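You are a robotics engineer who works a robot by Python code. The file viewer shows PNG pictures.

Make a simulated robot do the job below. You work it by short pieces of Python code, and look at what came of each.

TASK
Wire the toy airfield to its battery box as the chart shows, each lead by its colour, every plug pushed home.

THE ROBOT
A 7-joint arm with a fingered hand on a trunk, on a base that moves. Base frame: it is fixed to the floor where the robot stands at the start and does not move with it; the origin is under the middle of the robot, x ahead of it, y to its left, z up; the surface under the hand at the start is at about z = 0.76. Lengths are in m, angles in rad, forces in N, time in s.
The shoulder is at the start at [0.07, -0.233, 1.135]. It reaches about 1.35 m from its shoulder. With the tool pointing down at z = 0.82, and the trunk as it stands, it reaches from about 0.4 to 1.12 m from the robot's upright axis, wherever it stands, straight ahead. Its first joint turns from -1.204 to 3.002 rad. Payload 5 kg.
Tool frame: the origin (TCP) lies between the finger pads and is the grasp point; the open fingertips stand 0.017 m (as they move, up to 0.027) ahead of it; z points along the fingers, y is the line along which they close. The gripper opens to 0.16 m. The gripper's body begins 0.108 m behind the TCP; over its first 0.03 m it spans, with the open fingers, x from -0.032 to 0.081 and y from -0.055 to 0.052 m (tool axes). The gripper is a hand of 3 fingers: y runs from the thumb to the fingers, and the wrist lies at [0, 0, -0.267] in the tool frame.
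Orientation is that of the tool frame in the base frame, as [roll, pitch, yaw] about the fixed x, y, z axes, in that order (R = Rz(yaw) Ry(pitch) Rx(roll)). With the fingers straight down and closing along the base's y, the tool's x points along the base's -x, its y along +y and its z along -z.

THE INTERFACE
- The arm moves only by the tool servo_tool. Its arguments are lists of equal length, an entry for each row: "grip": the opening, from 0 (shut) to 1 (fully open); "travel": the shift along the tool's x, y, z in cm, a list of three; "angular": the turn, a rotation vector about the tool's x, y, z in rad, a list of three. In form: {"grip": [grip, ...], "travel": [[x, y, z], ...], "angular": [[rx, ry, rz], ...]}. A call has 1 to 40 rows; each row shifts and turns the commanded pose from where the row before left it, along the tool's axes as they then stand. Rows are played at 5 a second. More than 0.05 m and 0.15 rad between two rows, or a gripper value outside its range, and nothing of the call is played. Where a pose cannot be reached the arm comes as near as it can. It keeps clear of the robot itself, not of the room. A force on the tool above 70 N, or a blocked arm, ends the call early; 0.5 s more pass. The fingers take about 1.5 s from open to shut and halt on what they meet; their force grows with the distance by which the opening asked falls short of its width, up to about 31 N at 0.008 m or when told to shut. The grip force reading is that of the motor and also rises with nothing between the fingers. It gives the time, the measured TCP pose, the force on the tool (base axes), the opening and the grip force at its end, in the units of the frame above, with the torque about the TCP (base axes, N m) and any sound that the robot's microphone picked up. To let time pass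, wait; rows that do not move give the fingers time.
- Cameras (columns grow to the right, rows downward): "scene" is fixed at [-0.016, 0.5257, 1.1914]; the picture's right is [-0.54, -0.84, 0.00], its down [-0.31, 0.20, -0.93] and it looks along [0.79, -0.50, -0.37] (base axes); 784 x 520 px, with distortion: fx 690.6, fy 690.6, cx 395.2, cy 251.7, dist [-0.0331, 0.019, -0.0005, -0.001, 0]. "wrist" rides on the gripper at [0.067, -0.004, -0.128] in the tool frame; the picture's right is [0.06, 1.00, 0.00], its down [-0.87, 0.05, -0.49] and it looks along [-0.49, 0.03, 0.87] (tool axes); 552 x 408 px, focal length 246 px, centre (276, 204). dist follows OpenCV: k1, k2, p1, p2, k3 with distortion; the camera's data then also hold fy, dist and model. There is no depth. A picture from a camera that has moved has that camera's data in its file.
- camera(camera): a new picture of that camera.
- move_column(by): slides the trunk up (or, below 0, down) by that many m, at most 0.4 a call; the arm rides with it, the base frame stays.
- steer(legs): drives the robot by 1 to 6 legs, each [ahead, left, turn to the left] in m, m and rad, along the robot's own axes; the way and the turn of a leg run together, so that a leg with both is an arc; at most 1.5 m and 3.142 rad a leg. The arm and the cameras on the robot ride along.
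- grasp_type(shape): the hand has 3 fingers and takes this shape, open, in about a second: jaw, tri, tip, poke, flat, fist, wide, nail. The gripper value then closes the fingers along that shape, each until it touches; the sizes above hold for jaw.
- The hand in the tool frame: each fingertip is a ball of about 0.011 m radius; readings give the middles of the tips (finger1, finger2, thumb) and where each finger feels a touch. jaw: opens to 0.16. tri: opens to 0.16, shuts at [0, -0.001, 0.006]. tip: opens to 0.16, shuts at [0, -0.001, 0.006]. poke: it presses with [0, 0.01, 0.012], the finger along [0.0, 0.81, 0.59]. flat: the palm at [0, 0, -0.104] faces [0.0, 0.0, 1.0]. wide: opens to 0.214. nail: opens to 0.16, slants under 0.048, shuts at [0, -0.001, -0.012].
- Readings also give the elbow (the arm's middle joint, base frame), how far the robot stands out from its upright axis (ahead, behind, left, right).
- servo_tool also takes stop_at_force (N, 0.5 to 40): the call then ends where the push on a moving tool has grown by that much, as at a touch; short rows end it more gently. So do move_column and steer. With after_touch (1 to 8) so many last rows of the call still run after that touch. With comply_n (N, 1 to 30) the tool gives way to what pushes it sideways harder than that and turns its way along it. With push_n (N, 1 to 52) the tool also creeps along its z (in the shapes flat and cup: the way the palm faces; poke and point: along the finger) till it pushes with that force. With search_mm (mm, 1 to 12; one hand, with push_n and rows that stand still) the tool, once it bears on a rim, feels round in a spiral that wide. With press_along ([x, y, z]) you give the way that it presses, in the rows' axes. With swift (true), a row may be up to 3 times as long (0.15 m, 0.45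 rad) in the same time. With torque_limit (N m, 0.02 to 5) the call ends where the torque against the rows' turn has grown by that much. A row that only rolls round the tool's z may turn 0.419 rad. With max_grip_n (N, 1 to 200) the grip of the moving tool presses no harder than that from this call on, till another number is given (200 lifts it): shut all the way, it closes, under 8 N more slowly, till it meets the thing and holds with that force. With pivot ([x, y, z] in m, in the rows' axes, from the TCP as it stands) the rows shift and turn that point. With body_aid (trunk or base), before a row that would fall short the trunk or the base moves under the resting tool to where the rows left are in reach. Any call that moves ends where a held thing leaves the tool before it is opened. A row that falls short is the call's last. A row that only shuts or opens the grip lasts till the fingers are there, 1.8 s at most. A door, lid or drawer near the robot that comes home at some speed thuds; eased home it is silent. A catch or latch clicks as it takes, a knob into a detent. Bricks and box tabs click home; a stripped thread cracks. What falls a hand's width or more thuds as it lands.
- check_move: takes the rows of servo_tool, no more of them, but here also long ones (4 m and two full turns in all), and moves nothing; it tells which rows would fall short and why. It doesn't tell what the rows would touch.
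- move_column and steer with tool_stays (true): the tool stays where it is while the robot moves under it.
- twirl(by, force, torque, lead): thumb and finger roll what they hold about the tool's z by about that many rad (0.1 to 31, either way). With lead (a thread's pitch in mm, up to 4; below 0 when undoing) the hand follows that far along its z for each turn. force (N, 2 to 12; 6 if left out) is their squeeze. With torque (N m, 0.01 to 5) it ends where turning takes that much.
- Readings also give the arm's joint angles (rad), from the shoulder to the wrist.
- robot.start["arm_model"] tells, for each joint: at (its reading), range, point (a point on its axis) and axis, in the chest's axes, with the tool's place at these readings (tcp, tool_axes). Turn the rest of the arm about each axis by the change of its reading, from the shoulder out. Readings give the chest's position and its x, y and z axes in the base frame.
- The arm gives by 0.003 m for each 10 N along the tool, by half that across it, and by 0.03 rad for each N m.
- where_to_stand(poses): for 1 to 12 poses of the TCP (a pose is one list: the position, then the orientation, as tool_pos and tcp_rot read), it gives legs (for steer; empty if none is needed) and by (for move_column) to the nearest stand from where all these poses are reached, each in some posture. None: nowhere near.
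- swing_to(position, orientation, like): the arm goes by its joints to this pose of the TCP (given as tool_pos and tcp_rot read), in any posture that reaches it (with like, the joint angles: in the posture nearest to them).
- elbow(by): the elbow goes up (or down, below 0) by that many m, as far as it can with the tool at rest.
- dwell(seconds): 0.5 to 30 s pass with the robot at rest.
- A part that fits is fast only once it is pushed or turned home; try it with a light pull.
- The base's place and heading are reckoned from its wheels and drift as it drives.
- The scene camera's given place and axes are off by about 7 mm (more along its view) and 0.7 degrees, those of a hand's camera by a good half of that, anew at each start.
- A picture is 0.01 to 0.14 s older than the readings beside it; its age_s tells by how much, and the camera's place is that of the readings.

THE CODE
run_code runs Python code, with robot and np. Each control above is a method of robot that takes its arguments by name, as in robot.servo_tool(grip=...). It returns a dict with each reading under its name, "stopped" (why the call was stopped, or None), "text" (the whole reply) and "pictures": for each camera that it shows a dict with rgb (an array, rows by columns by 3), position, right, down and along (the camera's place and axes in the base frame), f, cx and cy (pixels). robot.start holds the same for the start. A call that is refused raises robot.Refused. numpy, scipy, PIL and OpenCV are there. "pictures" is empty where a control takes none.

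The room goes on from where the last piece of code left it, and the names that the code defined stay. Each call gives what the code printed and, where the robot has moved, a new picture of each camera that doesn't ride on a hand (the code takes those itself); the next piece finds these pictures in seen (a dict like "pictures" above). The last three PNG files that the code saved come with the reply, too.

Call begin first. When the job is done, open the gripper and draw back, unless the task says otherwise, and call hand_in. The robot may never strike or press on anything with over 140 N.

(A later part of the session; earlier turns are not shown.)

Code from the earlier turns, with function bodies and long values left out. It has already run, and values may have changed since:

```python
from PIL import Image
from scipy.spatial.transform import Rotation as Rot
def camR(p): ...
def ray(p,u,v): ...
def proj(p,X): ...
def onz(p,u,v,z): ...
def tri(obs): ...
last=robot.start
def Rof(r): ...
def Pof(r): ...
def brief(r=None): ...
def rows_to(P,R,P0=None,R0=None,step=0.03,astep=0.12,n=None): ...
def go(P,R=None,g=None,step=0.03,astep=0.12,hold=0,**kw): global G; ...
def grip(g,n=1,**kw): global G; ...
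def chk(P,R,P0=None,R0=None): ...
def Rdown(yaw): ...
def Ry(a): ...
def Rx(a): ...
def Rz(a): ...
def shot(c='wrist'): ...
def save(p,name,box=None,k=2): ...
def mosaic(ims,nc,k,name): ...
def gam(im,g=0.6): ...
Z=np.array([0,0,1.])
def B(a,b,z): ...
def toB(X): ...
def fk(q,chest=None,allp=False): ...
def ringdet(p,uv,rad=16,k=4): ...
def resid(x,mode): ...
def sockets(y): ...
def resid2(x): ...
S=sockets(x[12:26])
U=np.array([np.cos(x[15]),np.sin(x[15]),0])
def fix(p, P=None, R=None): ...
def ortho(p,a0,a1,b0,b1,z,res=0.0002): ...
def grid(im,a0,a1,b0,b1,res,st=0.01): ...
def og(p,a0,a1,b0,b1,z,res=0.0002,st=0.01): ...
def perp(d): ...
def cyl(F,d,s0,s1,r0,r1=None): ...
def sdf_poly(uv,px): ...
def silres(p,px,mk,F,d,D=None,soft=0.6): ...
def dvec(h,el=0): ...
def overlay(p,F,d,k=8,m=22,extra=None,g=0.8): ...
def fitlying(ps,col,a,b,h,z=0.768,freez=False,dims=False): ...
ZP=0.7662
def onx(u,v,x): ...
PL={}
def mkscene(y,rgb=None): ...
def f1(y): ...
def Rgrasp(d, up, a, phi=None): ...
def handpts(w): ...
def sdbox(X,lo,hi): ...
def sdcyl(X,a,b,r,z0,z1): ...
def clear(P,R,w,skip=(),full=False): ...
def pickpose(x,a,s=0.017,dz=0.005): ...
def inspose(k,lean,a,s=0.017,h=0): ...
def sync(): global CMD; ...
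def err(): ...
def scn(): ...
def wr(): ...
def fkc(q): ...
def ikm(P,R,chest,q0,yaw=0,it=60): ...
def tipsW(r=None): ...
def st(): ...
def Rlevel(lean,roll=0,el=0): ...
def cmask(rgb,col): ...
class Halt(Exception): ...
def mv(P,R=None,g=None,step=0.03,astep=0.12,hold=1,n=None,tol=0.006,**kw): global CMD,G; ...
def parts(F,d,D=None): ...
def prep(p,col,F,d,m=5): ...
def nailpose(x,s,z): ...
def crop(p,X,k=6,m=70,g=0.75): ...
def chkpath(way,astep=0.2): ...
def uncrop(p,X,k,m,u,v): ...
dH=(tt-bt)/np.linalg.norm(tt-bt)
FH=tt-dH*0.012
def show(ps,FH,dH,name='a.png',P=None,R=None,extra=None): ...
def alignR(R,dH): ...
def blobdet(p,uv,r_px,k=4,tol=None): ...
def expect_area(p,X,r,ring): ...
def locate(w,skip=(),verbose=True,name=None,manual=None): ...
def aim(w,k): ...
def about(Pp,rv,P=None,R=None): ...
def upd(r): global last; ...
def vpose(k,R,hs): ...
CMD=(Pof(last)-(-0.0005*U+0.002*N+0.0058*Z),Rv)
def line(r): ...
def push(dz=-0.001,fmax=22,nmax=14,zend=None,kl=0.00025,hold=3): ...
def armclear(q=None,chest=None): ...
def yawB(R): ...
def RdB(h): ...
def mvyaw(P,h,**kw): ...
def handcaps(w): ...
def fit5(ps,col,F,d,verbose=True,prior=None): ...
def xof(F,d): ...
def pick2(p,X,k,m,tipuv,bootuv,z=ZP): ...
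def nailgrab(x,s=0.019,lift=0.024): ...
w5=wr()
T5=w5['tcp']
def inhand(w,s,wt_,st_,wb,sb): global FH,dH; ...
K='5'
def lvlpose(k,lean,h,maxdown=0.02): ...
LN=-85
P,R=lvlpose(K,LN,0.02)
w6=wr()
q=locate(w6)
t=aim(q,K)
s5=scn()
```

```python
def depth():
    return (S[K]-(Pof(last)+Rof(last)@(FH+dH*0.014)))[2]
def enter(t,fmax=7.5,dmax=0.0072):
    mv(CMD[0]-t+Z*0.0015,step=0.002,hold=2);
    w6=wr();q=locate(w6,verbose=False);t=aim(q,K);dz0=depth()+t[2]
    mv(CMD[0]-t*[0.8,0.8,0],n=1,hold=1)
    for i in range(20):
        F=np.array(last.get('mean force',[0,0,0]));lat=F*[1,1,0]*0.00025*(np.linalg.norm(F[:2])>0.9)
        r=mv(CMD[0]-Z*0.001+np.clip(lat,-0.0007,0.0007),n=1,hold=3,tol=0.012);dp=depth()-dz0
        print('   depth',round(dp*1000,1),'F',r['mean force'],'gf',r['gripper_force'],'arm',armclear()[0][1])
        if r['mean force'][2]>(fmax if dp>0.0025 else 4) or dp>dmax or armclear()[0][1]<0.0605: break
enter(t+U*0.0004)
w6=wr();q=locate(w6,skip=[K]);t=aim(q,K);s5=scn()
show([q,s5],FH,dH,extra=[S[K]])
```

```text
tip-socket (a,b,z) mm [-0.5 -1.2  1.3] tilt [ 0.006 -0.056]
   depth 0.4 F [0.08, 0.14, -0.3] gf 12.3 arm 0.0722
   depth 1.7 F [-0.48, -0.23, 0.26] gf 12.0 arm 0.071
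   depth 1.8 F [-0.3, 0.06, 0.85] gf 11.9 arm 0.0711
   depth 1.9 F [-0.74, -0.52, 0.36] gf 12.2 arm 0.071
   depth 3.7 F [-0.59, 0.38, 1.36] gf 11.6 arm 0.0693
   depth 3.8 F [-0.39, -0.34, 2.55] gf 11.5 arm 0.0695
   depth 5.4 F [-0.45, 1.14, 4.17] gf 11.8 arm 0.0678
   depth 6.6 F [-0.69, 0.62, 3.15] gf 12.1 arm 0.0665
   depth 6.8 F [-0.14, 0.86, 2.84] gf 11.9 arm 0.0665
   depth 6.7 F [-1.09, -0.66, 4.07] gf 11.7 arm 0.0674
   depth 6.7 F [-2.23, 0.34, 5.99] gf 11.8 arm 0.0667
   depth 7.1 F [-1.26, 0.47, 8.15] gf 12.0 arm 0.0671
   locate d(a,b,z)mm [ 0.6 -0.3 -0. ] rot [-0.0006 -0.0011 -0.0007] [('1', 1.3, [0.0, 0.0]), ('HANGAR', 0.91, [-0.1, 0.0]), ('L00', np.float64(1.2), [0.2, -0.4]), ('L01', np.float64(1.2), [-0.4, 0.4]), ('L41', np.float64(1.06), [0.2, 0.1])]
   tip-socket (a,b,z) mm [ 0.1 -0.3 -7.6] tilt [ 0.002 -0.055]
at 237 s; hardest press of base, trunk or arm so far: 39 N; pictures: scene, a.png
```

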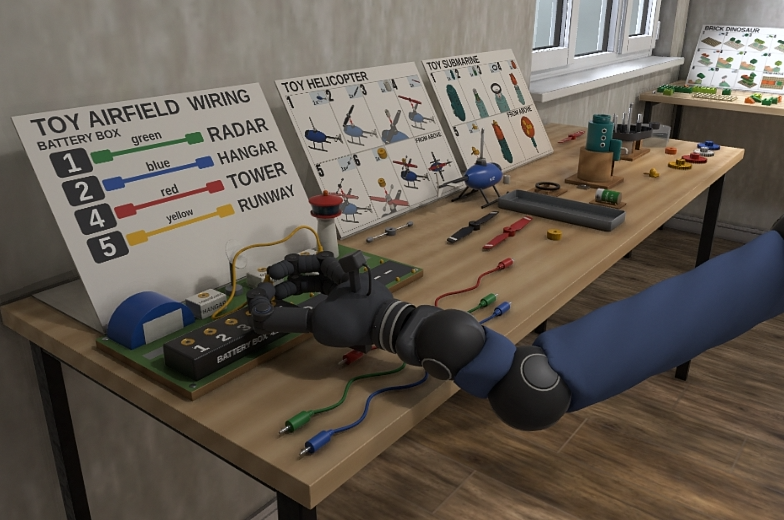

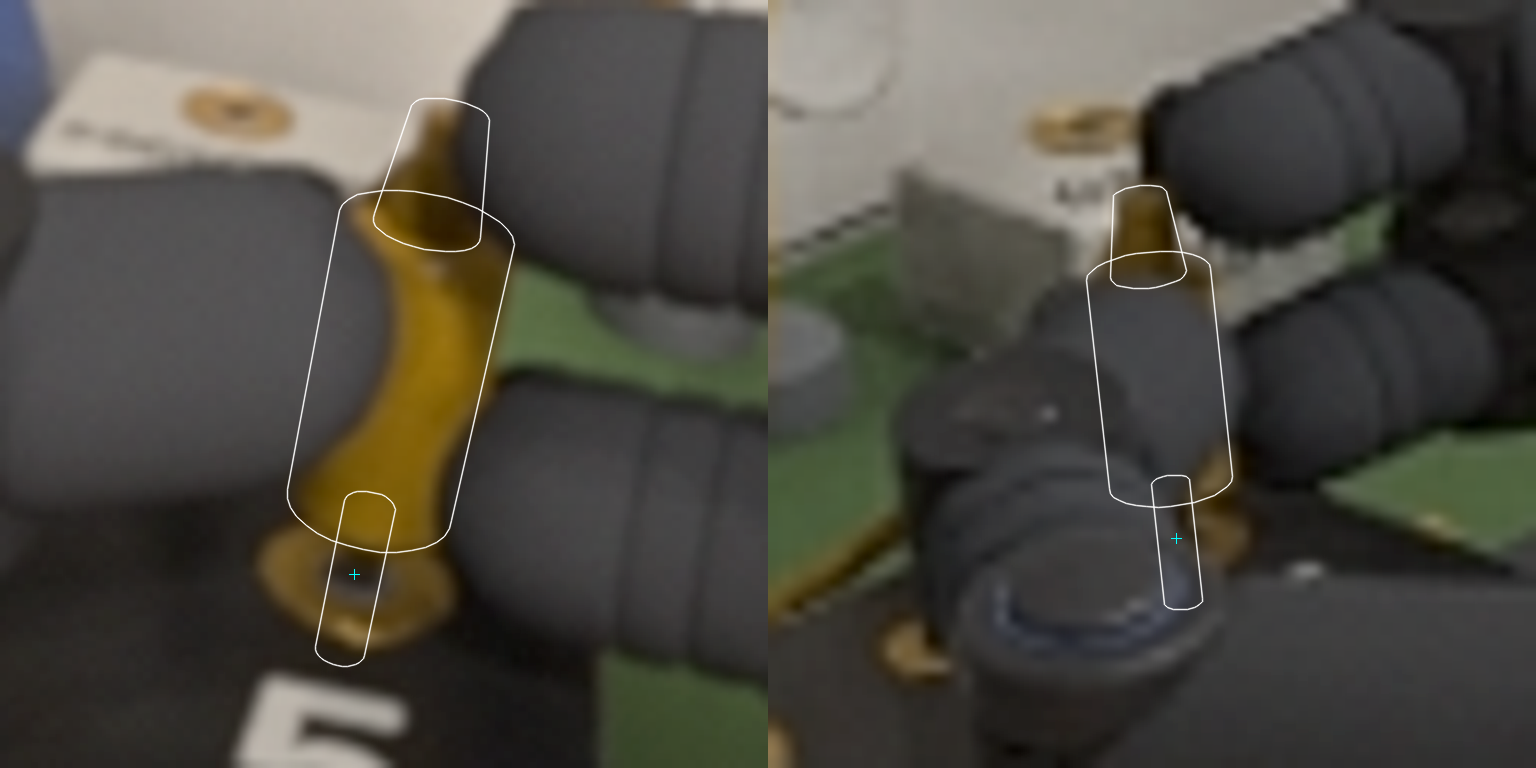

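```python
def letgo_level(g=0.14):
    r=mv(CMD[0]+Z*0.004,n=1,hold=2,tol=0.012);line(r)
    r=grip(g,3);line(r)
    r=mv(CMD[0]-CMD[1][:,2]*0.03+Z*0.008,step=0.008,hold=1,stop_at_force=5);line(r)
    w=wr();s=scn()
    mv(CMD[0]-CMD[1][:,2]*0.03+Z*0.08,step=0.02)
    return w,s
w6,s5=letgo_level()
mosaic([overlay(w6,S[K]+Z*0.007,-Z,k=8,m=48),overlay(s5,S[K]+Z*0.007,-Z,k=12,m=32)],2,1,'a.png')
P=B(0.15,0.0,0.94);R=RdB(-np.pi+0.5)
print(chkpath([(P,R)]))
mv(P,R,astep=0.1);r=upd(robot.grasp_type(shape='tip'));G=1
w6=wr();q=locate(w6,skip=[K]);save(w6,'w.png')
```

```text
pos [128.6   7.5 829.7] cmdz 829.6 F [-2.46, -0.58, -0.48] T [-0.03, 0.02, -0.01] gf 12.7 op 0.0017 [[0.0111, 0.0035, -0.0038], [-0.0138, 0.0033, -0.0084], [-0.0031, -0.0073, -0.0068]]
   pos [129.5   8.3 829.8] cmdz 829.6 F [-0.79, -0.17, -0.84] T [0.0, 0.0, 0.02] gf 0.1 op 0.0215 None
   pos [130.5 -24.9 836.8] cmdz 837.0 F [0.9, -0.7, -0.5] T [0.01, -0.03, -0.02] gf 0.1 op 0.0215 None
(12, 'every row is in reach')
   locate d(a,b,z)mm [-0.   0.3 -0.1] rot [-0.     -0.0003  0.0004] [('2', 1.24, [-0.0, 0.1]), ('3', 1.25, [0.0, 0.0]), ('4', 1.24, [0.0, -0.1]), ('HANGAR', 1.05, [0.0, -0.0]), ('L00', np.float64(1.12), [0.0, -0.1]), ('L01', np.float64(1.09), [0.2, 0.2]), ('L10', np.float64(1.16), [-0.0, -0.1]), ('L11', np.float64(1.18), [-0.0, 0.0]), ('L20', np.float64(1.23), [-0.0, -0.1]), ('L21', np.float64(1.57), [-0.1, -0.1]), ('L30', np.float64(1.31), [-0.3, -0.0]), ('L31', np.float64(1.21), [0.1, 0.0]), ('L41', np.float64(0.98), [0.0, 0.3]), ('L51', np.float64(0.86), [0.1, -0.1])]
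at 250 s; hardest press of base, trunk or arm so far: 39 N; pictures: scene, a.png, w.png
```

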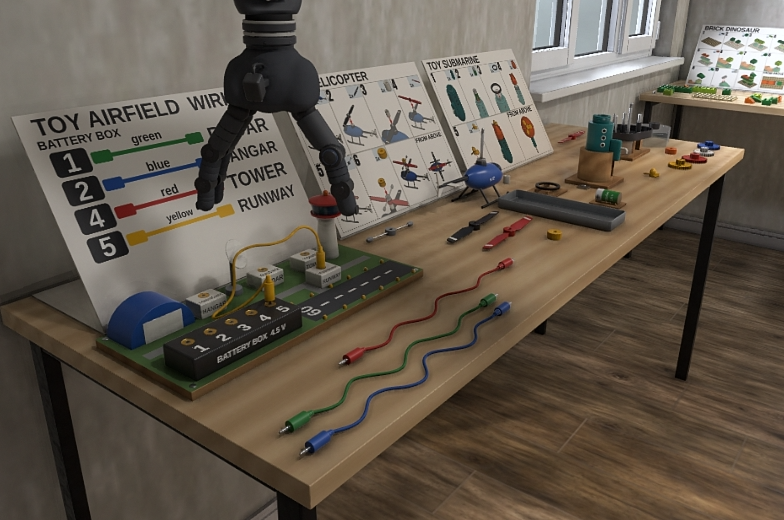

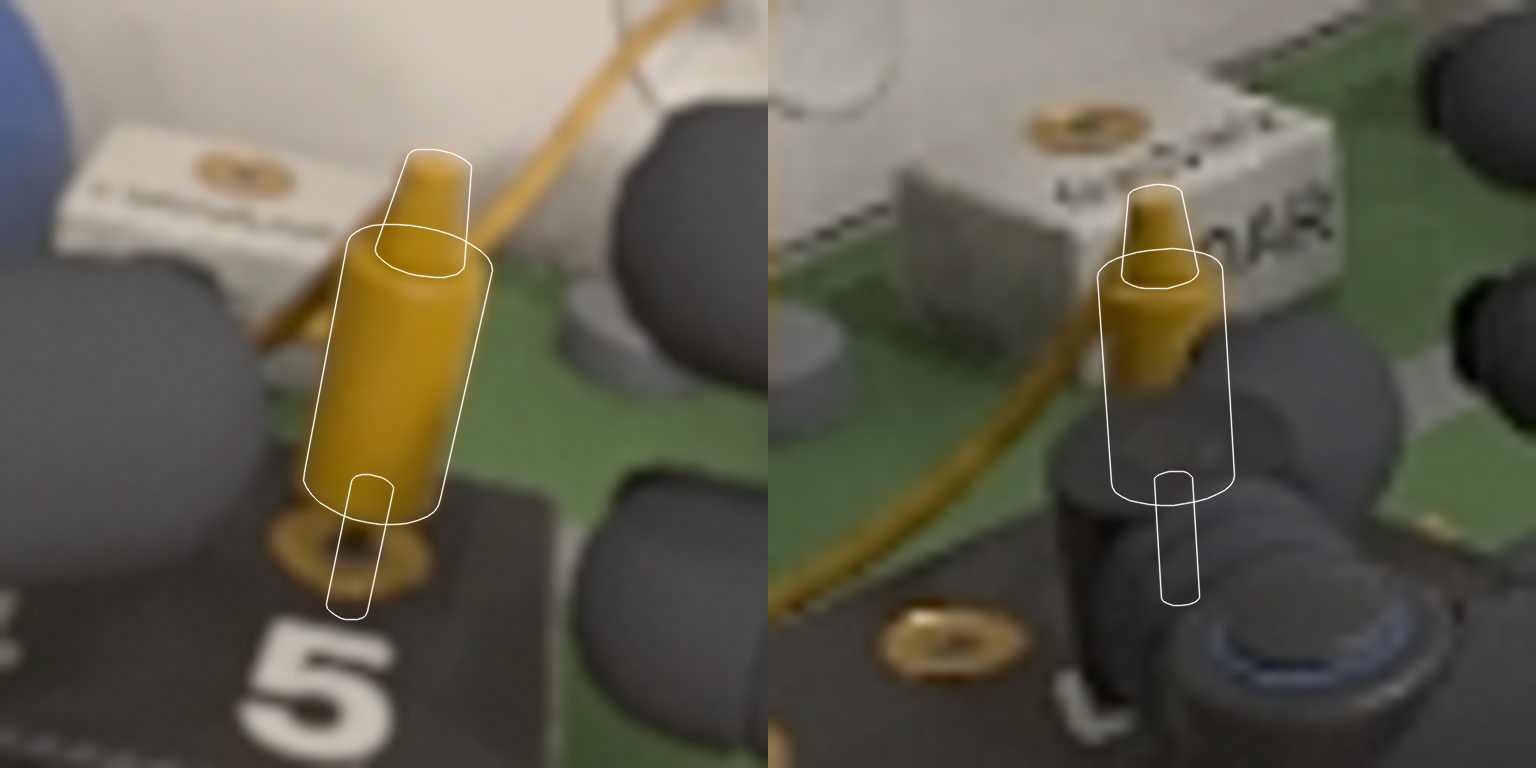

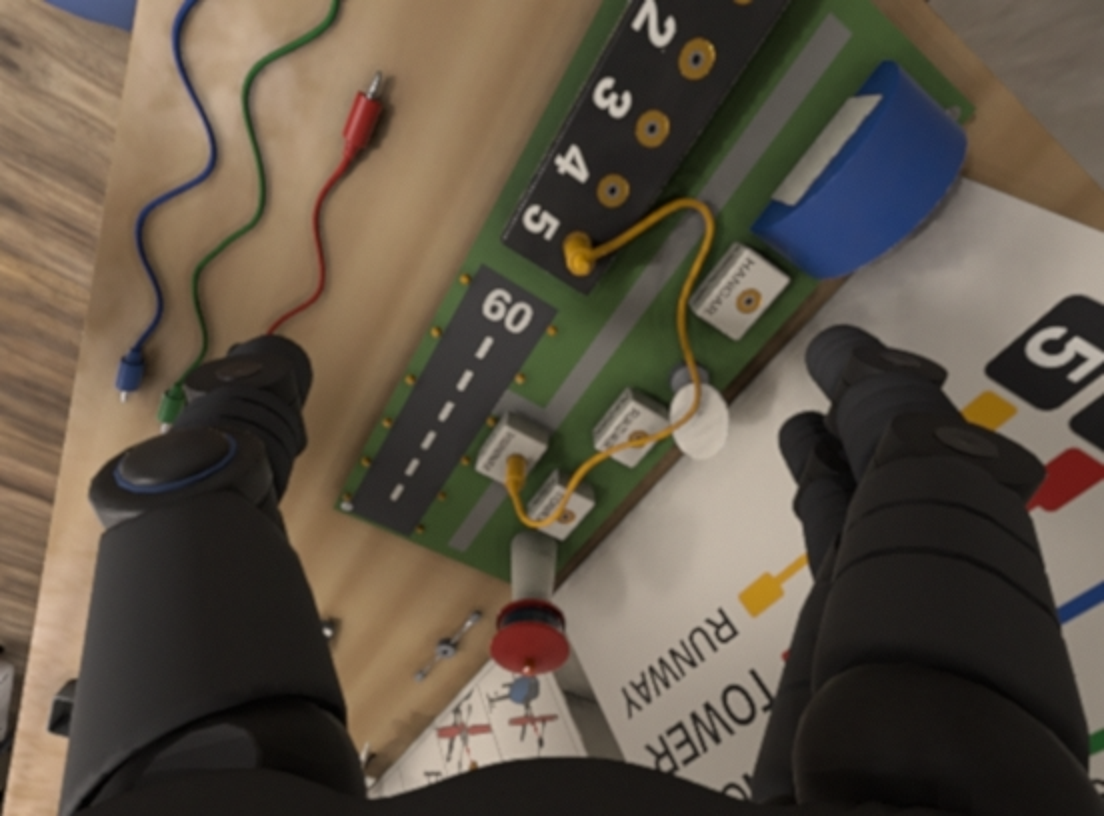

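```python
MODE='tip'
PH=np.radians(29)
def pinchR(h,fing,theta=0):
    # h: board heading of tool x (upright hand); theta: lean about the pinch line toward the camera side
    R=RdB(h);e=R@np.array([fing*np.sin(PH),np.cos(PH),0])
    return Rot.from_rotvec(-e*theta).as_matrix()@R
def pinchpose(k,h,fing,hs,theta=0):
    R=pinchR(h,fing,theta);gp=np.array([fing*0.0075,-0.0002,0.0052]);return S[k]+Z*hs-R@gp,R,gp
def center(k,gp,hs,skip=(),n=2):
    for i in range(n):
        w=wr();q=locate(w,skip=[k]+list(skip),verbose=(i==0));c=q['R'].T@(S[k]+Z*hs-q['tcp'])-gp;print('   off',(c*1000).round(1))
        if np.abs(c[:2]).max()<0.0007 and abs(c[2])<0.0015: break
        if np.linalg.norm(c)>0.006: raise Halt('big offset')
        mv(CMD[0]+CMD[1]@c,step=0.003,hold=3)
    return q
h=np.radians(-8);fing=-1
P,R,gp=pinchpose(K,h,fing,0.024);print(clear(P,R,0.022,skip=['bat']))
r=grip(0.135,2)
mvyaw(P+Z*0.09,h);mv(P+Z*0.03,R,step=0.015);mv(P,R,step=0.006,hold=3,stop_at_force=4);err()
q=center(K,gp,0.024)
w6=wr();q=locate(w6,skip=[K],verbose=False);s5=scn()
mosaic([overlay(q,S[K]+Z*0.007,-Z,k=8,m=48),overlay(s5,S[K]+Z*0.007,-Z,k=12,m=32)],2,1,'a.png')
```

```text
{'board': (43.1, 6), 'dish': (45.5, 7), 'table': (55.4, 6), 'boxHANGAR': (56.1, 6)}
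   meas-cmd mm (a,b,z) [-1.4 -1.7  0.7] rot [ 0.0046  0.002  -0.0039]
   locate d(a,b,z)mm [-0.3 -0.3  0.2] rot [ 0.     -0.      0.0012] [('2', 1.39, [0.0, -0.0]), ('3', 1.34, [-0.0, 0.0]), ('L00', np.float64(1.15), [-0.2, 0.2]), ('L01', np.float64(1.19), [-0.1, -0.1]), ('L10', np.float64(1.16), [0.1, 0.2]), ('L11', np.float64(1.23), [0.1, -0.3])]
   off [ 1.5 -1.5  0.5]
   off [ 0.9 -0.7 -0.7]
at 263 s; hardest press of base, trunk or arm so far: 39 N; pictures: scene, a.png
```

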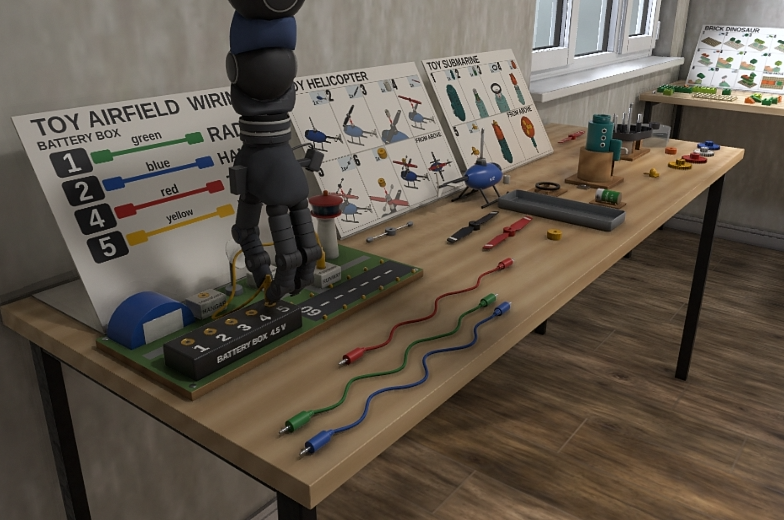

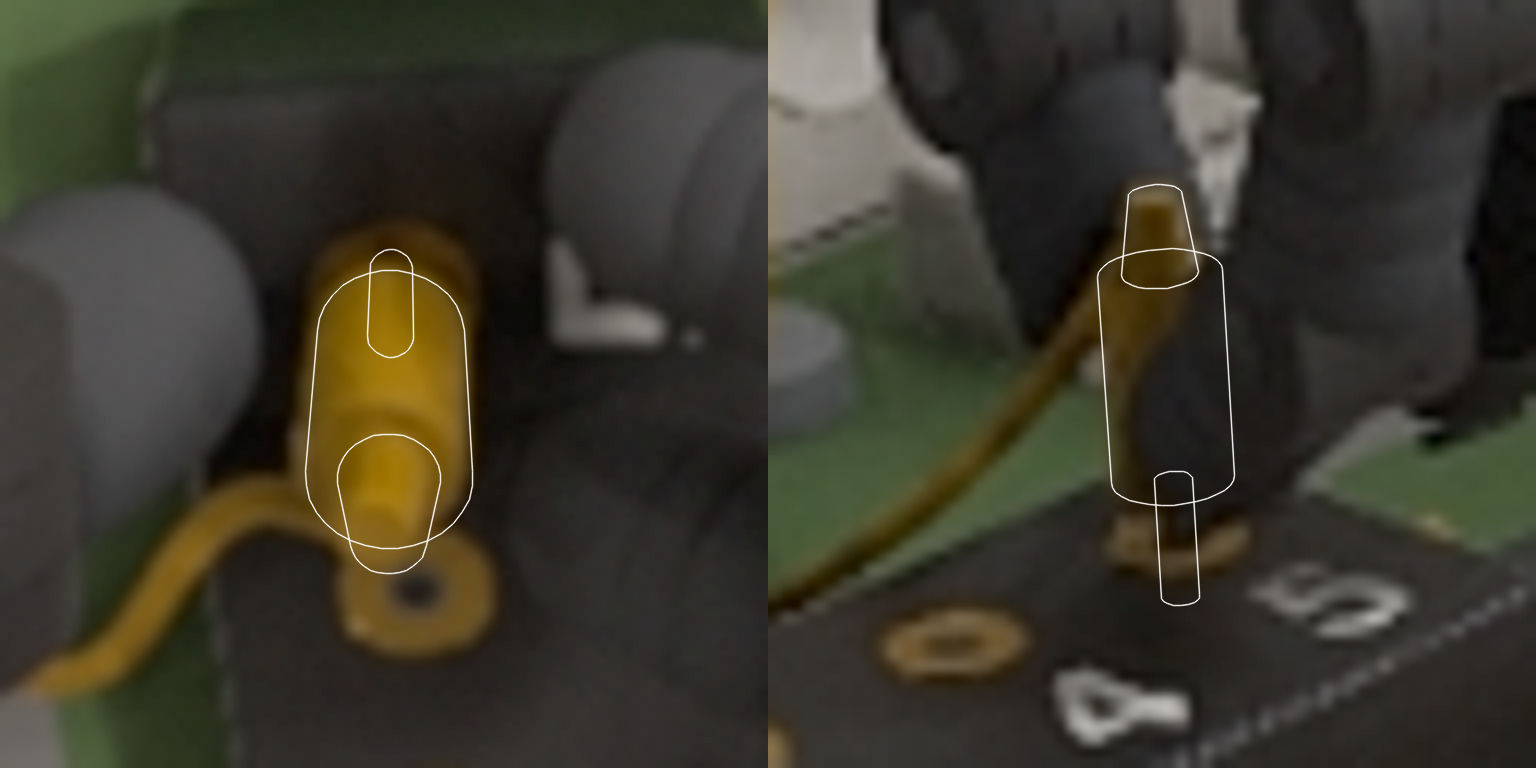

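```python
def pushhome(fmax=17,nmax=24):
    snapped=False
    for i in range(nmax):
        F=np.array(last.get('mean force',last['wrist_force']));lat=F*[1,1,0]*0.0002*(np.linalg.norm(F[:2])>1.0)
        r=mv(CMD[0]-Z*0.001+np.clip(lat,-0.0007,0.0007),n=1,hold=3,tol=0.025);line(r)
        snapped|='heard' in r['text']
        if r['stopped'] or r['mean force'][2]>(fmax if snapped else 24): break
    return snapped
def unpinch(g=0.135):
    for i in range(5):
        F=np.array(last.get('mean force',last['wrist_force']))
        if F[2]<3: break
        r=mv(CMD[0]+Z*min(0.004,F[2]*0.0004),n=1,hold=3,tol=0.025)
    line(last);r=grip(g,2);line(r)
r=grip(0.0,4,max_grip_n=7);st()
r=grip(0.0,3,max_grip_n=24);st()
if sum(t is not None for t in r.get('touch',[]))>=2: print(pushhome())
w6=wr();s5=scn()
mosaic([overlay(w6,S[K],-Z,k=8,m=48),overlay(s5,S[K],-Z,k=12,m=32)],2,1,'a.png')
```

```text
t 264.7 pos [0.7529, 0.2246, 0.8319] rot [-3.137, 0.0, -1.345] F [0.1, 0.7, -0.6] T [0.01, 0.03, -0.03] open 0.0041 gf 7.2 stop None
   tips [[0.0147, 0.0065, 0.0038], [-0.0154, 0.0148, 0.0053], [0.0006, -0.0111, 0.0036]] q [1.737, -0.148, -2.194, 1.386, -0.956, 0.264, -0.227] {'mean force': [-0.23, 0.13, -0.11], 'touch': [None, [-0.0104, 0.0071, 0.0069], [-0.0051, -0.0032, 0.0052]], "joints allow a turn about the tool's z of": [3.491, -2.967], 'hardest press of base, trunk or arm so far': '39 N'}
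   tipsB [[0.1507, -0.0094, 0.8281], [0.1198, -0.0135, 0.8265], [0.1391, 0.01, 0.8284]]
t 265.4 pos [0.7532, 0.2248, 0.8317] rot [-3.139, 0.0, -1.345] F [1.5, 0.3, -0.4] T [0.03, -0.02, 0.0] open 0.0016 gf 23.9 stop None
   tips [[0.0152, 0.0015, 0.0021], [-0.0154, 0.0148, 0.0053], [-0.0003, -0.0099, 0.0041]] q [1.737, -0.148, -2.194, 1.386, -0.956, 0.264, -0.227] {'mean force': [0.88, 0.36, -0.01], 'touch': [None, [-0.0115, 0.0083, 0.0056], [-0.002, -0.0028, 0.0046]], "joints allow a turn about the tool's z of": [3.491, -2.967], 'hardest press of base, trunk or arm so far': '39 N'}
   tipsB [[0.1518, -0.0042, 0.8296], [0.1197, -0.0132, 0.8264], [0.138, 0.0092, 0.8276]]
   pos [136.6  -0.9 831.2] cmdz 830.9 F [1.47, 1.6, 0.04] T [0.02, 0.04, -0.03] gf 23.9 op 0.0016 [None, [-0.0108, 0.0079, 0.006], [-0.0019, -0.0025, 0.0037]]
   pos [136.5  -0.4 831.1] cmdz 829.9 F [0.3, 0.63, 2.6] T [0.03, 0.02, -0.02] gf 24.0 op 0.001 [None, [-0.0105, 0.0083, 0.0062], [-0.0022, -0.0028, 0.0039]]
   pos [136.3  -0.3 830.8] cmdz 828.9 F [-0.08, 0.24, 5.37] T [0.05, 0.05, -0.04] gf 24.4 op 0.001 [None, [-0.0107, 0.0078, 0.0063], [-0.0018, -0.003, 0.0041]]
   pos [135.9  -0.3 830.7] cmdz 827.9 F [1.13, 0.48, 6.08] T [0.08, 0.0, -0.02] gf 23.9 op 0.0014 [None, [-0.0108, 0.0083, 0.006], [-0.0029, -0.0029, 0.0038]]
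   pos [135.7  -0.2 830.4] cmdz 826.9 F [0.79, 0.08, 8.19] T [0.05, 0.04, 0.01] gf 23.8 op 0.0014 [None, [-0.0108, 0.0076, 0.0063], [-0.0034, -0.0027, 0.0043]]
   pos [135.4  -1.1 831.8] cmdz 825.9 F [1.55, 0.66, 9.84] T [0.02, 0.02, 0.0] gf 23.3 op 0.0014 [None, [-0.0112, 0.0078, 0.0064], [-0.0026, -0.0033, 0.0041]]
   pos [136.3   0.4 829. ] cmdz 824.9 F [-0.36, 0.18, 9.1] T [0.09, 0.06, -0.01] gf 23.9 op 0.0014 [None, [-0.0115, 0.0078, 0.0057], [-0.0032, -0.003, 0.0035]]
   pos [136.4  -0.  828.7] cmdz 823.9 F [0.8, 0.97, 10.14] T [0.08, 0.07, 0.0] gf 24.5 op 0.0014 [None, [-0.0105, 0.0076, 0.0062], [-0.0028, -0.0023, 0.0045]]
   pos [136.8  -1.1 828.2] cmdz 822.9 F [-0.12, -0.27, 11.2] T [0.07, 0.02, 0.0] gf 23.5 op 0.0015 [None, [-0.0111, 0.0075, 0.0061], [-0.0033, -0.0034, 0.0034]]
  !! heard: snap
   pos [137.   -0.3 824.5] cmdz 821.9 F [-0.19, -0.48, 7.98] T [0.04, 0.06, 0.03] gf 24.0 op 0.0011 [None, [-0.0112, 0.0084, 0.0053], [-0.0038, -0.0036, 0.0044]]
   pos [136.3   0.6 823.2] cmdz 820.9 F [-0.35, -0.28, 7.94] T [0.03, 0.03, -0.01] gf 23.8 op 0.0011 [None, [-0.0105, 0.0085, 0.0059], [-0.0029, -0.0027, 0.004]]
   pos [136.4   0.7 822.9] cmdz 819.9 F [-0.25, -0.51, 9.79] T [0.08, 0.06, 0.01] gf 24.4 op 0.0011 [None, [-0.0111, 0.0079, 0.0058], [-0.0027, -0.0027, 0.0037]]
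   pos [136.7  -0.  824.9] cmdz 818.9 F [-0.6, -1.06, 12.05] T [0.07, 0.09, 0.01] gf 24.1 op 0.0009 [None, [-0.0111, 0.0083, 0.006], [-0.0032, -0.0028, 0.0038]]
   pos [136.8  -0.4 824.8] cmdz 817.9 F [1.12, -0.29, 12.69] T [0.05, 0.04, -0.03] gf 24.0 op 0.0009 [None, [-0.0105, 0.0077, 0.0063], [-0.0032, -0.0038, 0.0043]]
   pos [137.   -0.3 824.6] cmdz 816.9 F [0.64, 0.6, 14.57] T [0.14, 0.08, -0.01] gf 24.0 op 0.001 [None, [-0.0109, 0.008, 0.0044], [-0.0026, -0.0038, 0.0045]]
   pos [137.1   1.2 823.6] cmdz 815.9 F [-0.33, -0.56, 16.14] T [0.1, 0.04, -0.01] gf 24.0 op 0.002 [None, [-0.0102, 0.0072, 0.0058], [-0.0031, -0.0024, 0.0046]]
   pos [137.1   1.2 823.3] cmdz 814.9 F [0.13, 0.61, 17.09] T [0.1, 0.06, -0.02] gf 24.1 op 0.0021 [None, [-0.0101, 0.0084, 0.0047], [-0.0027, -0.0024, 0.0047]]
True
at 281 s; hardest press of base, trunk or arm so far: 39 N; pictures: scene, a.png
```

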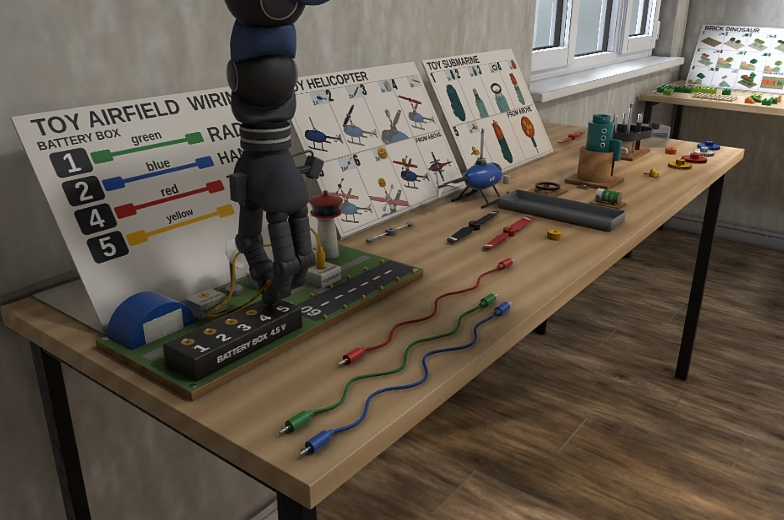

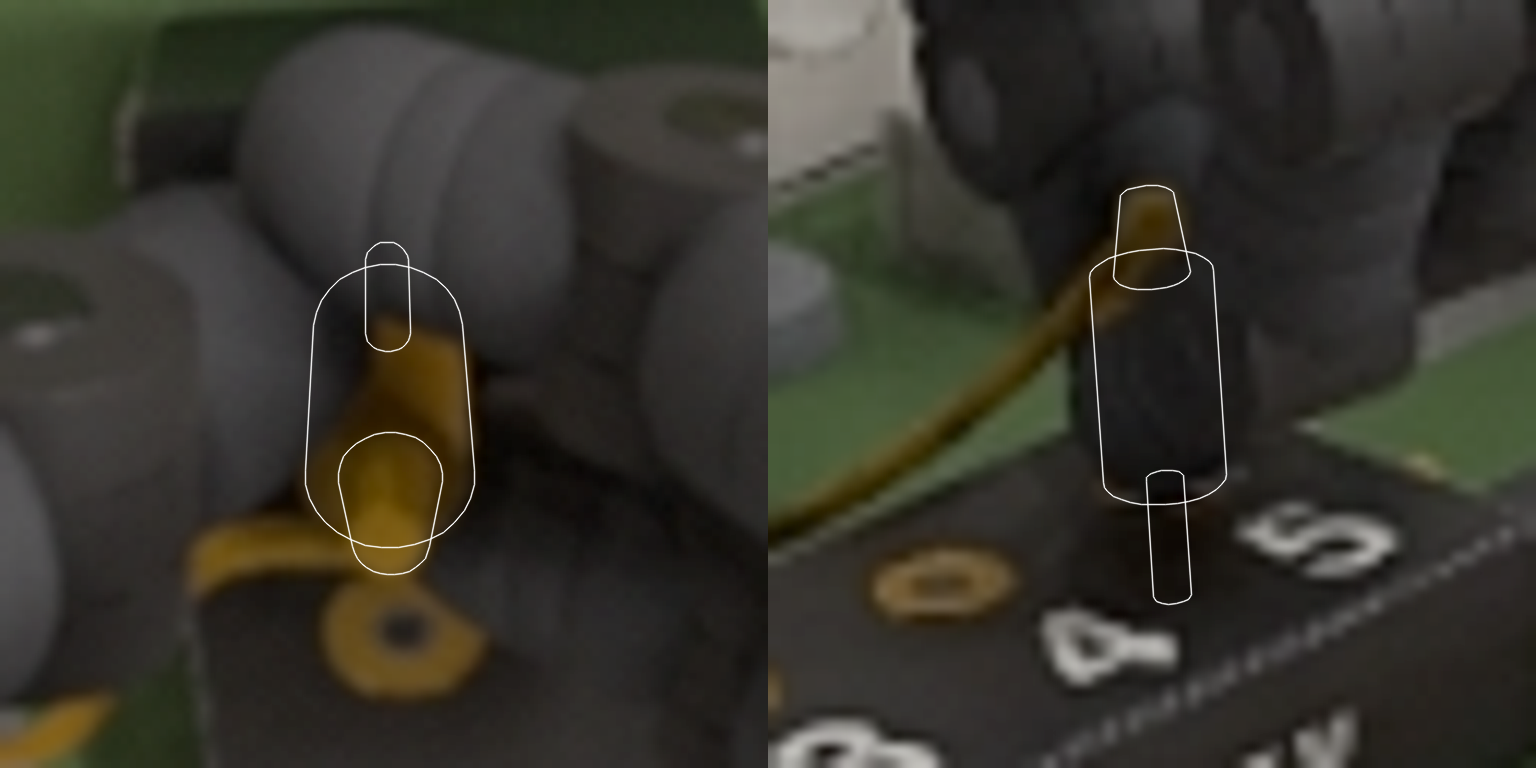

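```python
unpinch();mv(CMD[0]+Z*0.02,step=0.008,tol=0.01);mv(CMD[0]+Z*0.09,step=0.02)
plugged=['RUNWAY','5']
s5=scn();Image.fromarray(overlay(s5,S[K],-Z,k=14,m=32)).save('a.png')
way0=[(B(0.2,-0.12,0.98),RdB(-np.pi/2)),(B(0.2,-0.12,0.98),RdB(-np.pi+0.25)),(B(0.19,-0.12,0.94),Rlevel(np.radians(-48)))]
for k,ln in [('4',-105),('4',-112),('4',-120),('3',-90),('2',-90),('2',-100),('1',-90),('1',-105),('1',-112)]:
    P,R=lvlpose(k,ln,0.05);print(k,ln,chkpath(way0+[(P,R),(P-Z*0.06,R)],astep=0.25))
```

```text
pos [136.3   1.  823.8] cmdz 822.9 F [-0.86, -0.19, 1.28] T [0.0, 0.02, -0.04] gf 23.9 op 0.0018 [None, [-0.0114, 0.0082, 0.005], [-0.0029, -0.0043, 0.0047]]
   pos [136.3   1.2 823.6] cmdz 822.9 F [-0.4, -0.25, 0.53] T [-0.01, -0.01, 0.0] gf 0.0 op 0.0218 None
4 -105 (27, 'every row is in reach')
4 -112 (27, 'every row is in reach')
4 -120 (28, "would fall short: row 26, 27, 28 (row 26: the arm would meet the robot's body; short by 0.013 m and 0.105 rad; another posture of the arm reaches the last pose; with body_aid the robot looks for a place from which the rows are in reach)")
3 -90 (26, 'every row is in reach')
2 -90 (26, 'every row is in reach')
2 -100 (26, 'every row is in reach')
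1 -90 (26, 'every row is in reach')
1 -105 (27, 'every row is in reach')
1 -112 (27, "would fall short: row 25, 26, 27 (row 25: the arm would meet the robot's body; short by 0.022 m and 0.105 rad; another posture of the arm reaches the last pose; with body_aid the robot looks for a place from which the rows are in reach)")
at 287 s; hardest press of base, trunk or arm so far: 39 N; pictures: scene, a.png
```

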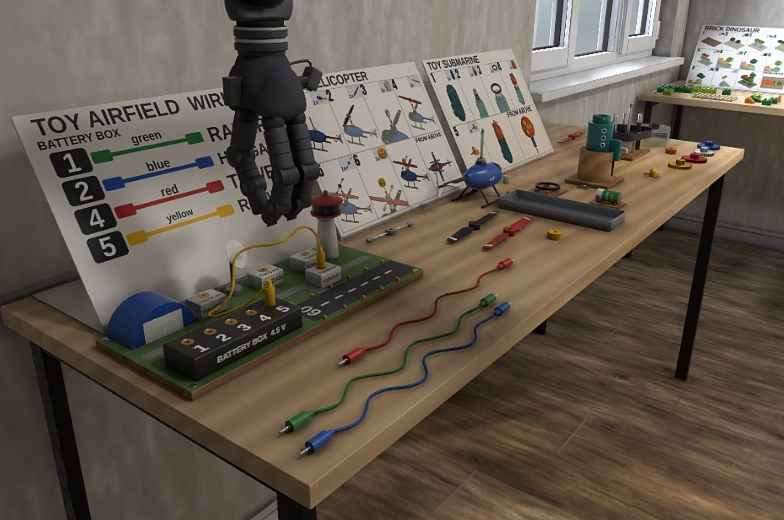

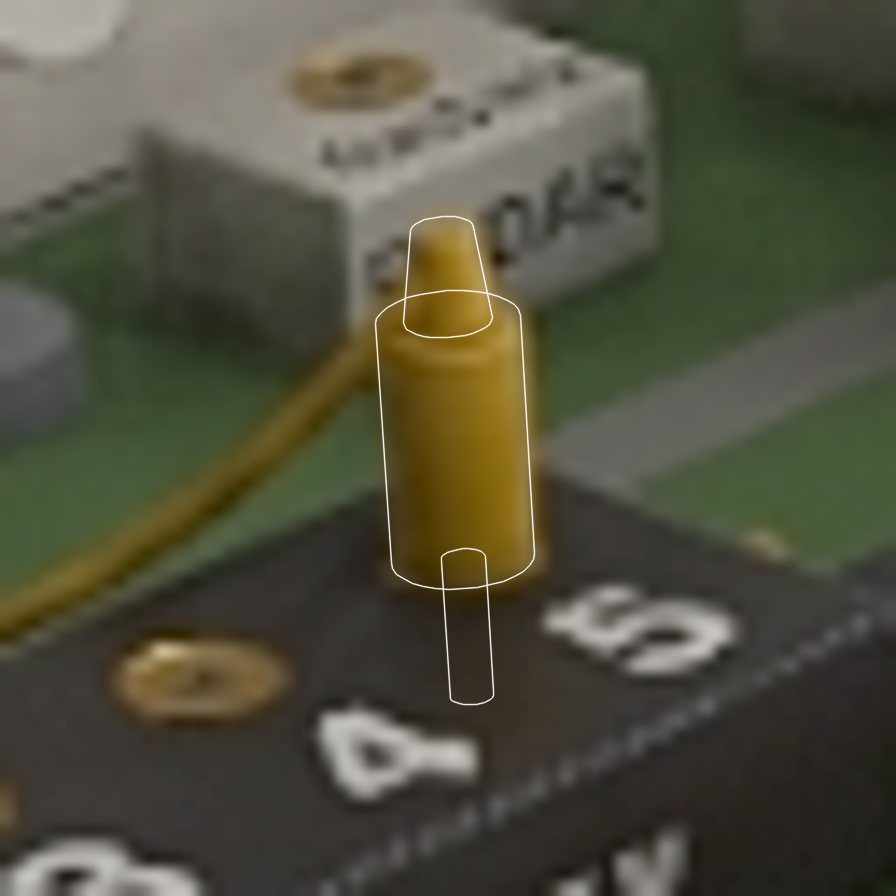

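```python
MODE='tip'
sv=list(plugged)
for k,pl in [('4',['5']),('TOWER',['RUNWAY','5']),('RADAR',['RUNWAY','TOWER','5','4']),('HANGAR',['5','4']),('2',['4','5']),('1',['2','4'])]:
    plugged=pl;print(k)
    for fing,th in [(1,0),(1,20),(-1,0)]:
        row=[]
        for h in range(-195,91,15):
            m=[]
            for hs in (0.017,0.04):
                P,R,gp=pinchpose(k,np.radians(h),fing,hs,np.radians(th));m.append(list(clear(P,R,0.014 if hs<0.02 else 0.004,skip=['bat' if len(k)==1 else 'box'+k]).values())[0][0])
            row.append(f'{h}:{min(m):.0f}')
        print('  ',fing,th,' '.join(row))
plugged=sv
x=PL['rL'][1].copy()
r=upd(robot.grasp_type(shape='nail'));r=grip(0.145,2);MODE='nail'
P,R=nailpose(x,0.019,0.79);mvyaw(P+Z*0.1,yawB(R));mv(P,R,step=0.02,hold=3);err()
w6=wr();s5=scn();x=fitlying([w6],'red',*x[:3],z=ZP)[:4];print(x)
mosaic([overlay(w6,B(x[0],x[1],x[3]),dvec(x[2]),k=8,m=48),overlay(s5,B(x[0],x[1],x[3]),dvec(x[2]),k=8,m=48)],2,1,'a.png')
```

```text
4
   1 0 -195:-3 -180:4 -165:8 -150:3 -135:-2 -120:-7 -105:-11 -90:-7 -75:0 -60:7 -45:13 -30:18 -15:19 0:14 15:9 30:4 45:-1 60:-5 75:-10 90:-6
   1 20 -195:-2 -180:5 -165:8 -150:3 -135:-2 -120:-6 -105:-10 -90:-14 -75:-7 -60:1 -45:10 -30:16 -15:19 0:14 15:8 30:2 45:-5 60:-8 75:-5 90:-1
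   -1 0 -195:9 -180:14 -165:19 -150:18 -135:13 -120:7 -105:0 -90:-7 -75:-11 -60:-7 -45:-2 -30:3 -15:8 0:4 15:-3 30:-10 45:-13 60:-7 75:0 90:-6
TOWER
   1 0 -195:-3 -180:3 -165:10 -150:7 -135:-2 -120:-15 -105:-22 -90:-24 -75:-20 -60:-8 -45:5 -30:14 -15:17 0:10 15:8 30:9 45:-0 60:-13 75:-21 90:-23
   1 20 -195:0 -180:3 -165:8 -150:12 -135:7 -120:-2 -105:-12 -90:-26 -75:-30 -60:-25 -45:-14 -30:-0 -15:13 0:10 15:-0 30:-10 45:-18 60:-21 75:-18 90:-12
   -1 0 -195:11 -180:14 -165:19 -150:19 -135:13 -120:0 -105:-13 -90:-22 -75:-25 -60:-20 -45:-10 -30:2 -15:10 0:7 15:1 30:-6 45:-15 60:-25 75:-25 90:-20
RADAR
   1 0 -195:13 -180:9 -165:5 -150:-1 -135:-9 -120:-15 -105:-18 -90:-15 -75:-16 -60:-24 -45:-21 -30:-13 -15:-9 0:-4 15:3 30:-2 45:-10 60:-17 75:-19 90:-16
   1 20 -195:13 -180:6 -165:-2 -150:-9 -135:-15 -120:-17 -105:-13 -90:-6 -75:-9 -60:-12 -45:-12 -30:-9 -15:-6 0:-1 15:4 30:0 45:-3 60:-12 75:-20 90:-25
   -1 0 -195:1 -180:-5 -165:-10 -150:-15 -135:-23 -120:-22 -105:-14 -90:-16 -75:-18 -60:-14 -45:-7 -30:1 -15:6 0:10 15:14 30:12 45:5 60:-4 75:-11 90:-18
HANGAR
   1 0 -195:7 -180:12 -165:17 -150:15 -135:10 -120:3 -105:-2 -90:-2 -75:3 -60:6 -45:5 -30:5 -15:6 0:9 15:14 30:13 45:11 60:4 75:-0 90:-0
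   1 20 -195:11 -180:14 -165:18 -150:15 -135:13 -120:7 -105:-2 -90:-9 -75:-10 -60:-4 -45:6 -30:13 -15:14 0:17 15:15 30:10 45:4 60:1 75:2 90:7
   -1 0 -195:14 -180:9 -165:6 -150:5 -135:5 -120:6 -105:7 -90:1 -75:-2 -60:-0 -45:5 -30:12 -15:18 0:15 15:10 30:4 45:-3 60:-6 75:-4 90:2
2
   1 0 -195:23 -180:29 -165:30 -150:29 -135:25 -120:18 -105:15 -90:16 -75:22 -60:30 -45:36 -30:33 -15:32 0:33 15:35 30:33 45:26 60:20 75:16 90:18
   1 20 -195:25 -180:30 -165:35 -150:32 -135:28 -120:22 -105:13 -90:7 -75:8 -60:16 -45:27 -30:33 -15:28 0:26 15:26 30:25 45:20 60:18 75:21 90:27
   -1 0 -195:30 -180:34 -165:34 -150:35 -135:36 -120:30 -105:22 -90:16 -75:15 -60:18 -45:25 -30:31 -15:35 0:29 15:23 30:18 45:13 60:11 75:15 90:18
1
   1 0 -195:-3 -180:4 -165:8 -150:3 -135:-2 -120:-7 -105:-11 -90:-7 -75:0 -60:7 -45:13 -30:18 -15:19 0:14 15:9 30:4 45:-1 60:-5 75:-10 90:-6
   1 20 -195:-2 -180:5 -165:8 -150:3 -135:-2 -120:-6 -105:-10 -90:-14 -75:-7 -60:1 -45:10 -30:16 -15:19 0:14 15:8 30:2 45:-5 60:-8 75:-5 90:-1
   -1 0 -195:9 -180:14 -165:19 -150:18 -135:13 -120:7 -105:0 -90:-7 -75:-11 -60:-7 -45:-2 -30:3 -15:8 0:4 15:-3 30:-10 45:-13 60:-7 75:0 90:-6
   meas-cmd mm (a,b,z) [-0.3 -3.9  1. ] rot [ 0.0076 -0.001  -0.0001]
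[ 0.1291 -0.1284  3.129   0.7662]
at 294 s; hardest press of base, trunk or arm so far: 39 N; pictures: scene, a.png
```

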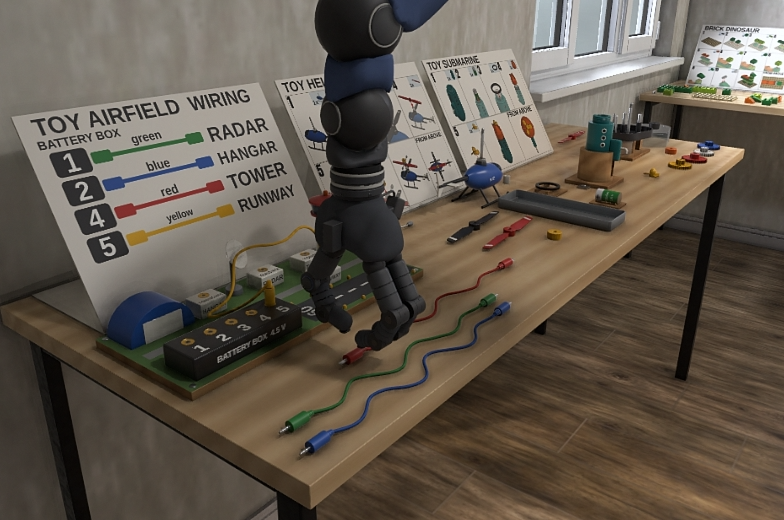

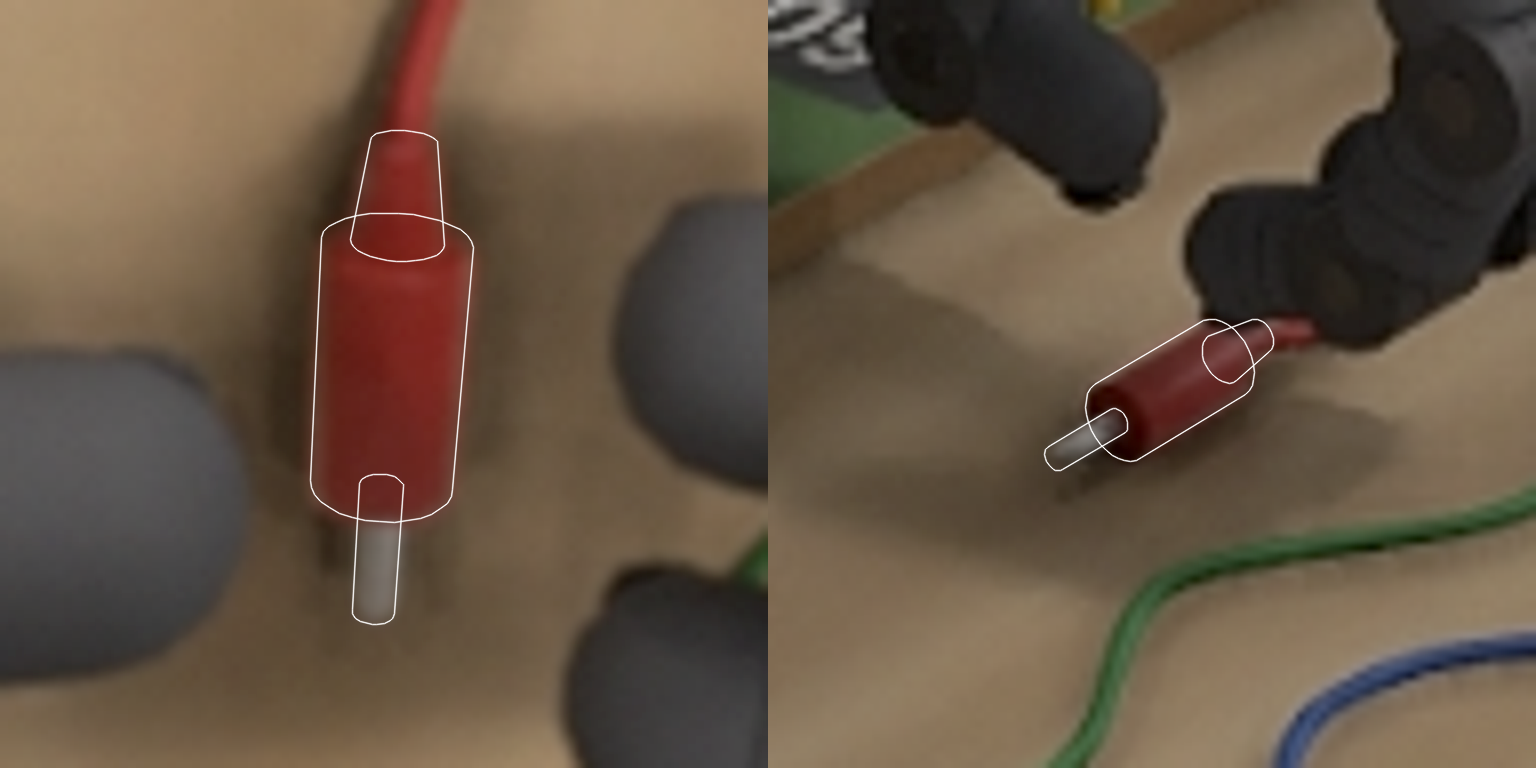

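```python
nailgrab(x)
w3=wr();s5=scn()
mosaic([crop(w3,w3['tcp']),crop(s5,w3['tcp'],12,35)],2,1,'a.png')
mv(B(0.20,-0.12,0.86),step=0.015);mv(B(0.25,-0.11,0.96),step=0.015);line(last)
```

```text
meas-cmd mm (a,b,z) [-0.9 -0.6  1.6] rot [ 0.0076 -0.003  -0.0039]
STOPPED stopped in row 8: the force on the tool changed by as much as was asked; the commanded pos
   pos [ 148.3 -129.7  758.4] cmdz 758.4 F [-0.3, -0.3, 0.5] T [0.0, -0.02, 0.02] gf 0.0 op 0.0233 None
   pos [ 148.7 -130.2  758.1] cmdz 758.1 F [-0.42, -0.1, 2.17] T [0.0, -0.01, 0.02] gf 4.9 op 0.0056 [[0.0144, 0.003, -0.0088], [-0.0145, 0.0053, -0.0081], [-0.0007, -0.0077, -0.0084]]
   pos [ 148.6 -130.6  782.4] cmdz 782.1 F [-0.47, -0.22, 0.33] T [0.02, -0.02, -0.01] gf 5.2 op 0.0052 [[0.015, 0.0031, -0.0091], [-0.0144, 0.0037, -0.0101], [-0.0017, -0.0064, -0.01]]
t 301.1 pos [0.6357, 0.168, 0.7822] rot [-3.134, 0.003, -1.218] F [-0.6, 0.3, -0.2] T [-0.01, 0.0, 0.02] open 0.0039 gf 11.9 stop None
   tips [[0.0159, 0.0105, -0.0118], [-0.0155, 0.0114, -0.0125], [-0.0004, -0.0147, -0.0137]] q [1.688, -0.04, -2.182, 1.7, -0.944, 0.03, -0.204] {'mean force': [0.19, -0.02, -0.43], 'touch': [[0.0139, 0.0024, -0.008], [-0.0144, 0.0036, -0.0095], [-0.0018, -0.0073, -0.0088]], "joints allow a turn about the tool's z of": [3.316, -2.967], 'hardest press of base, trunk or arm so far': '39 N'}
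   tipsB [[0.1644, -0.1413, 0.7939], [0.133, -0.142, 0.7947], [0.1483, -0.116, 0.796]]
   pos [ 249.1 -108.8  960.4] cmdz 960.0 F [-0.1, 1.4, -0.1] T [-0.02, -0.02, -0.05] gf 11.7 op 0.0039 [[0.0135, 0.0034, -0.008], [-0.0137, 0.0029, -0.009], [-0.0014, -0.0067, -0.0096]]
at 306 s; hardest press of base, trunk or arm so far: 39 N; pictures: scene, a.png
```

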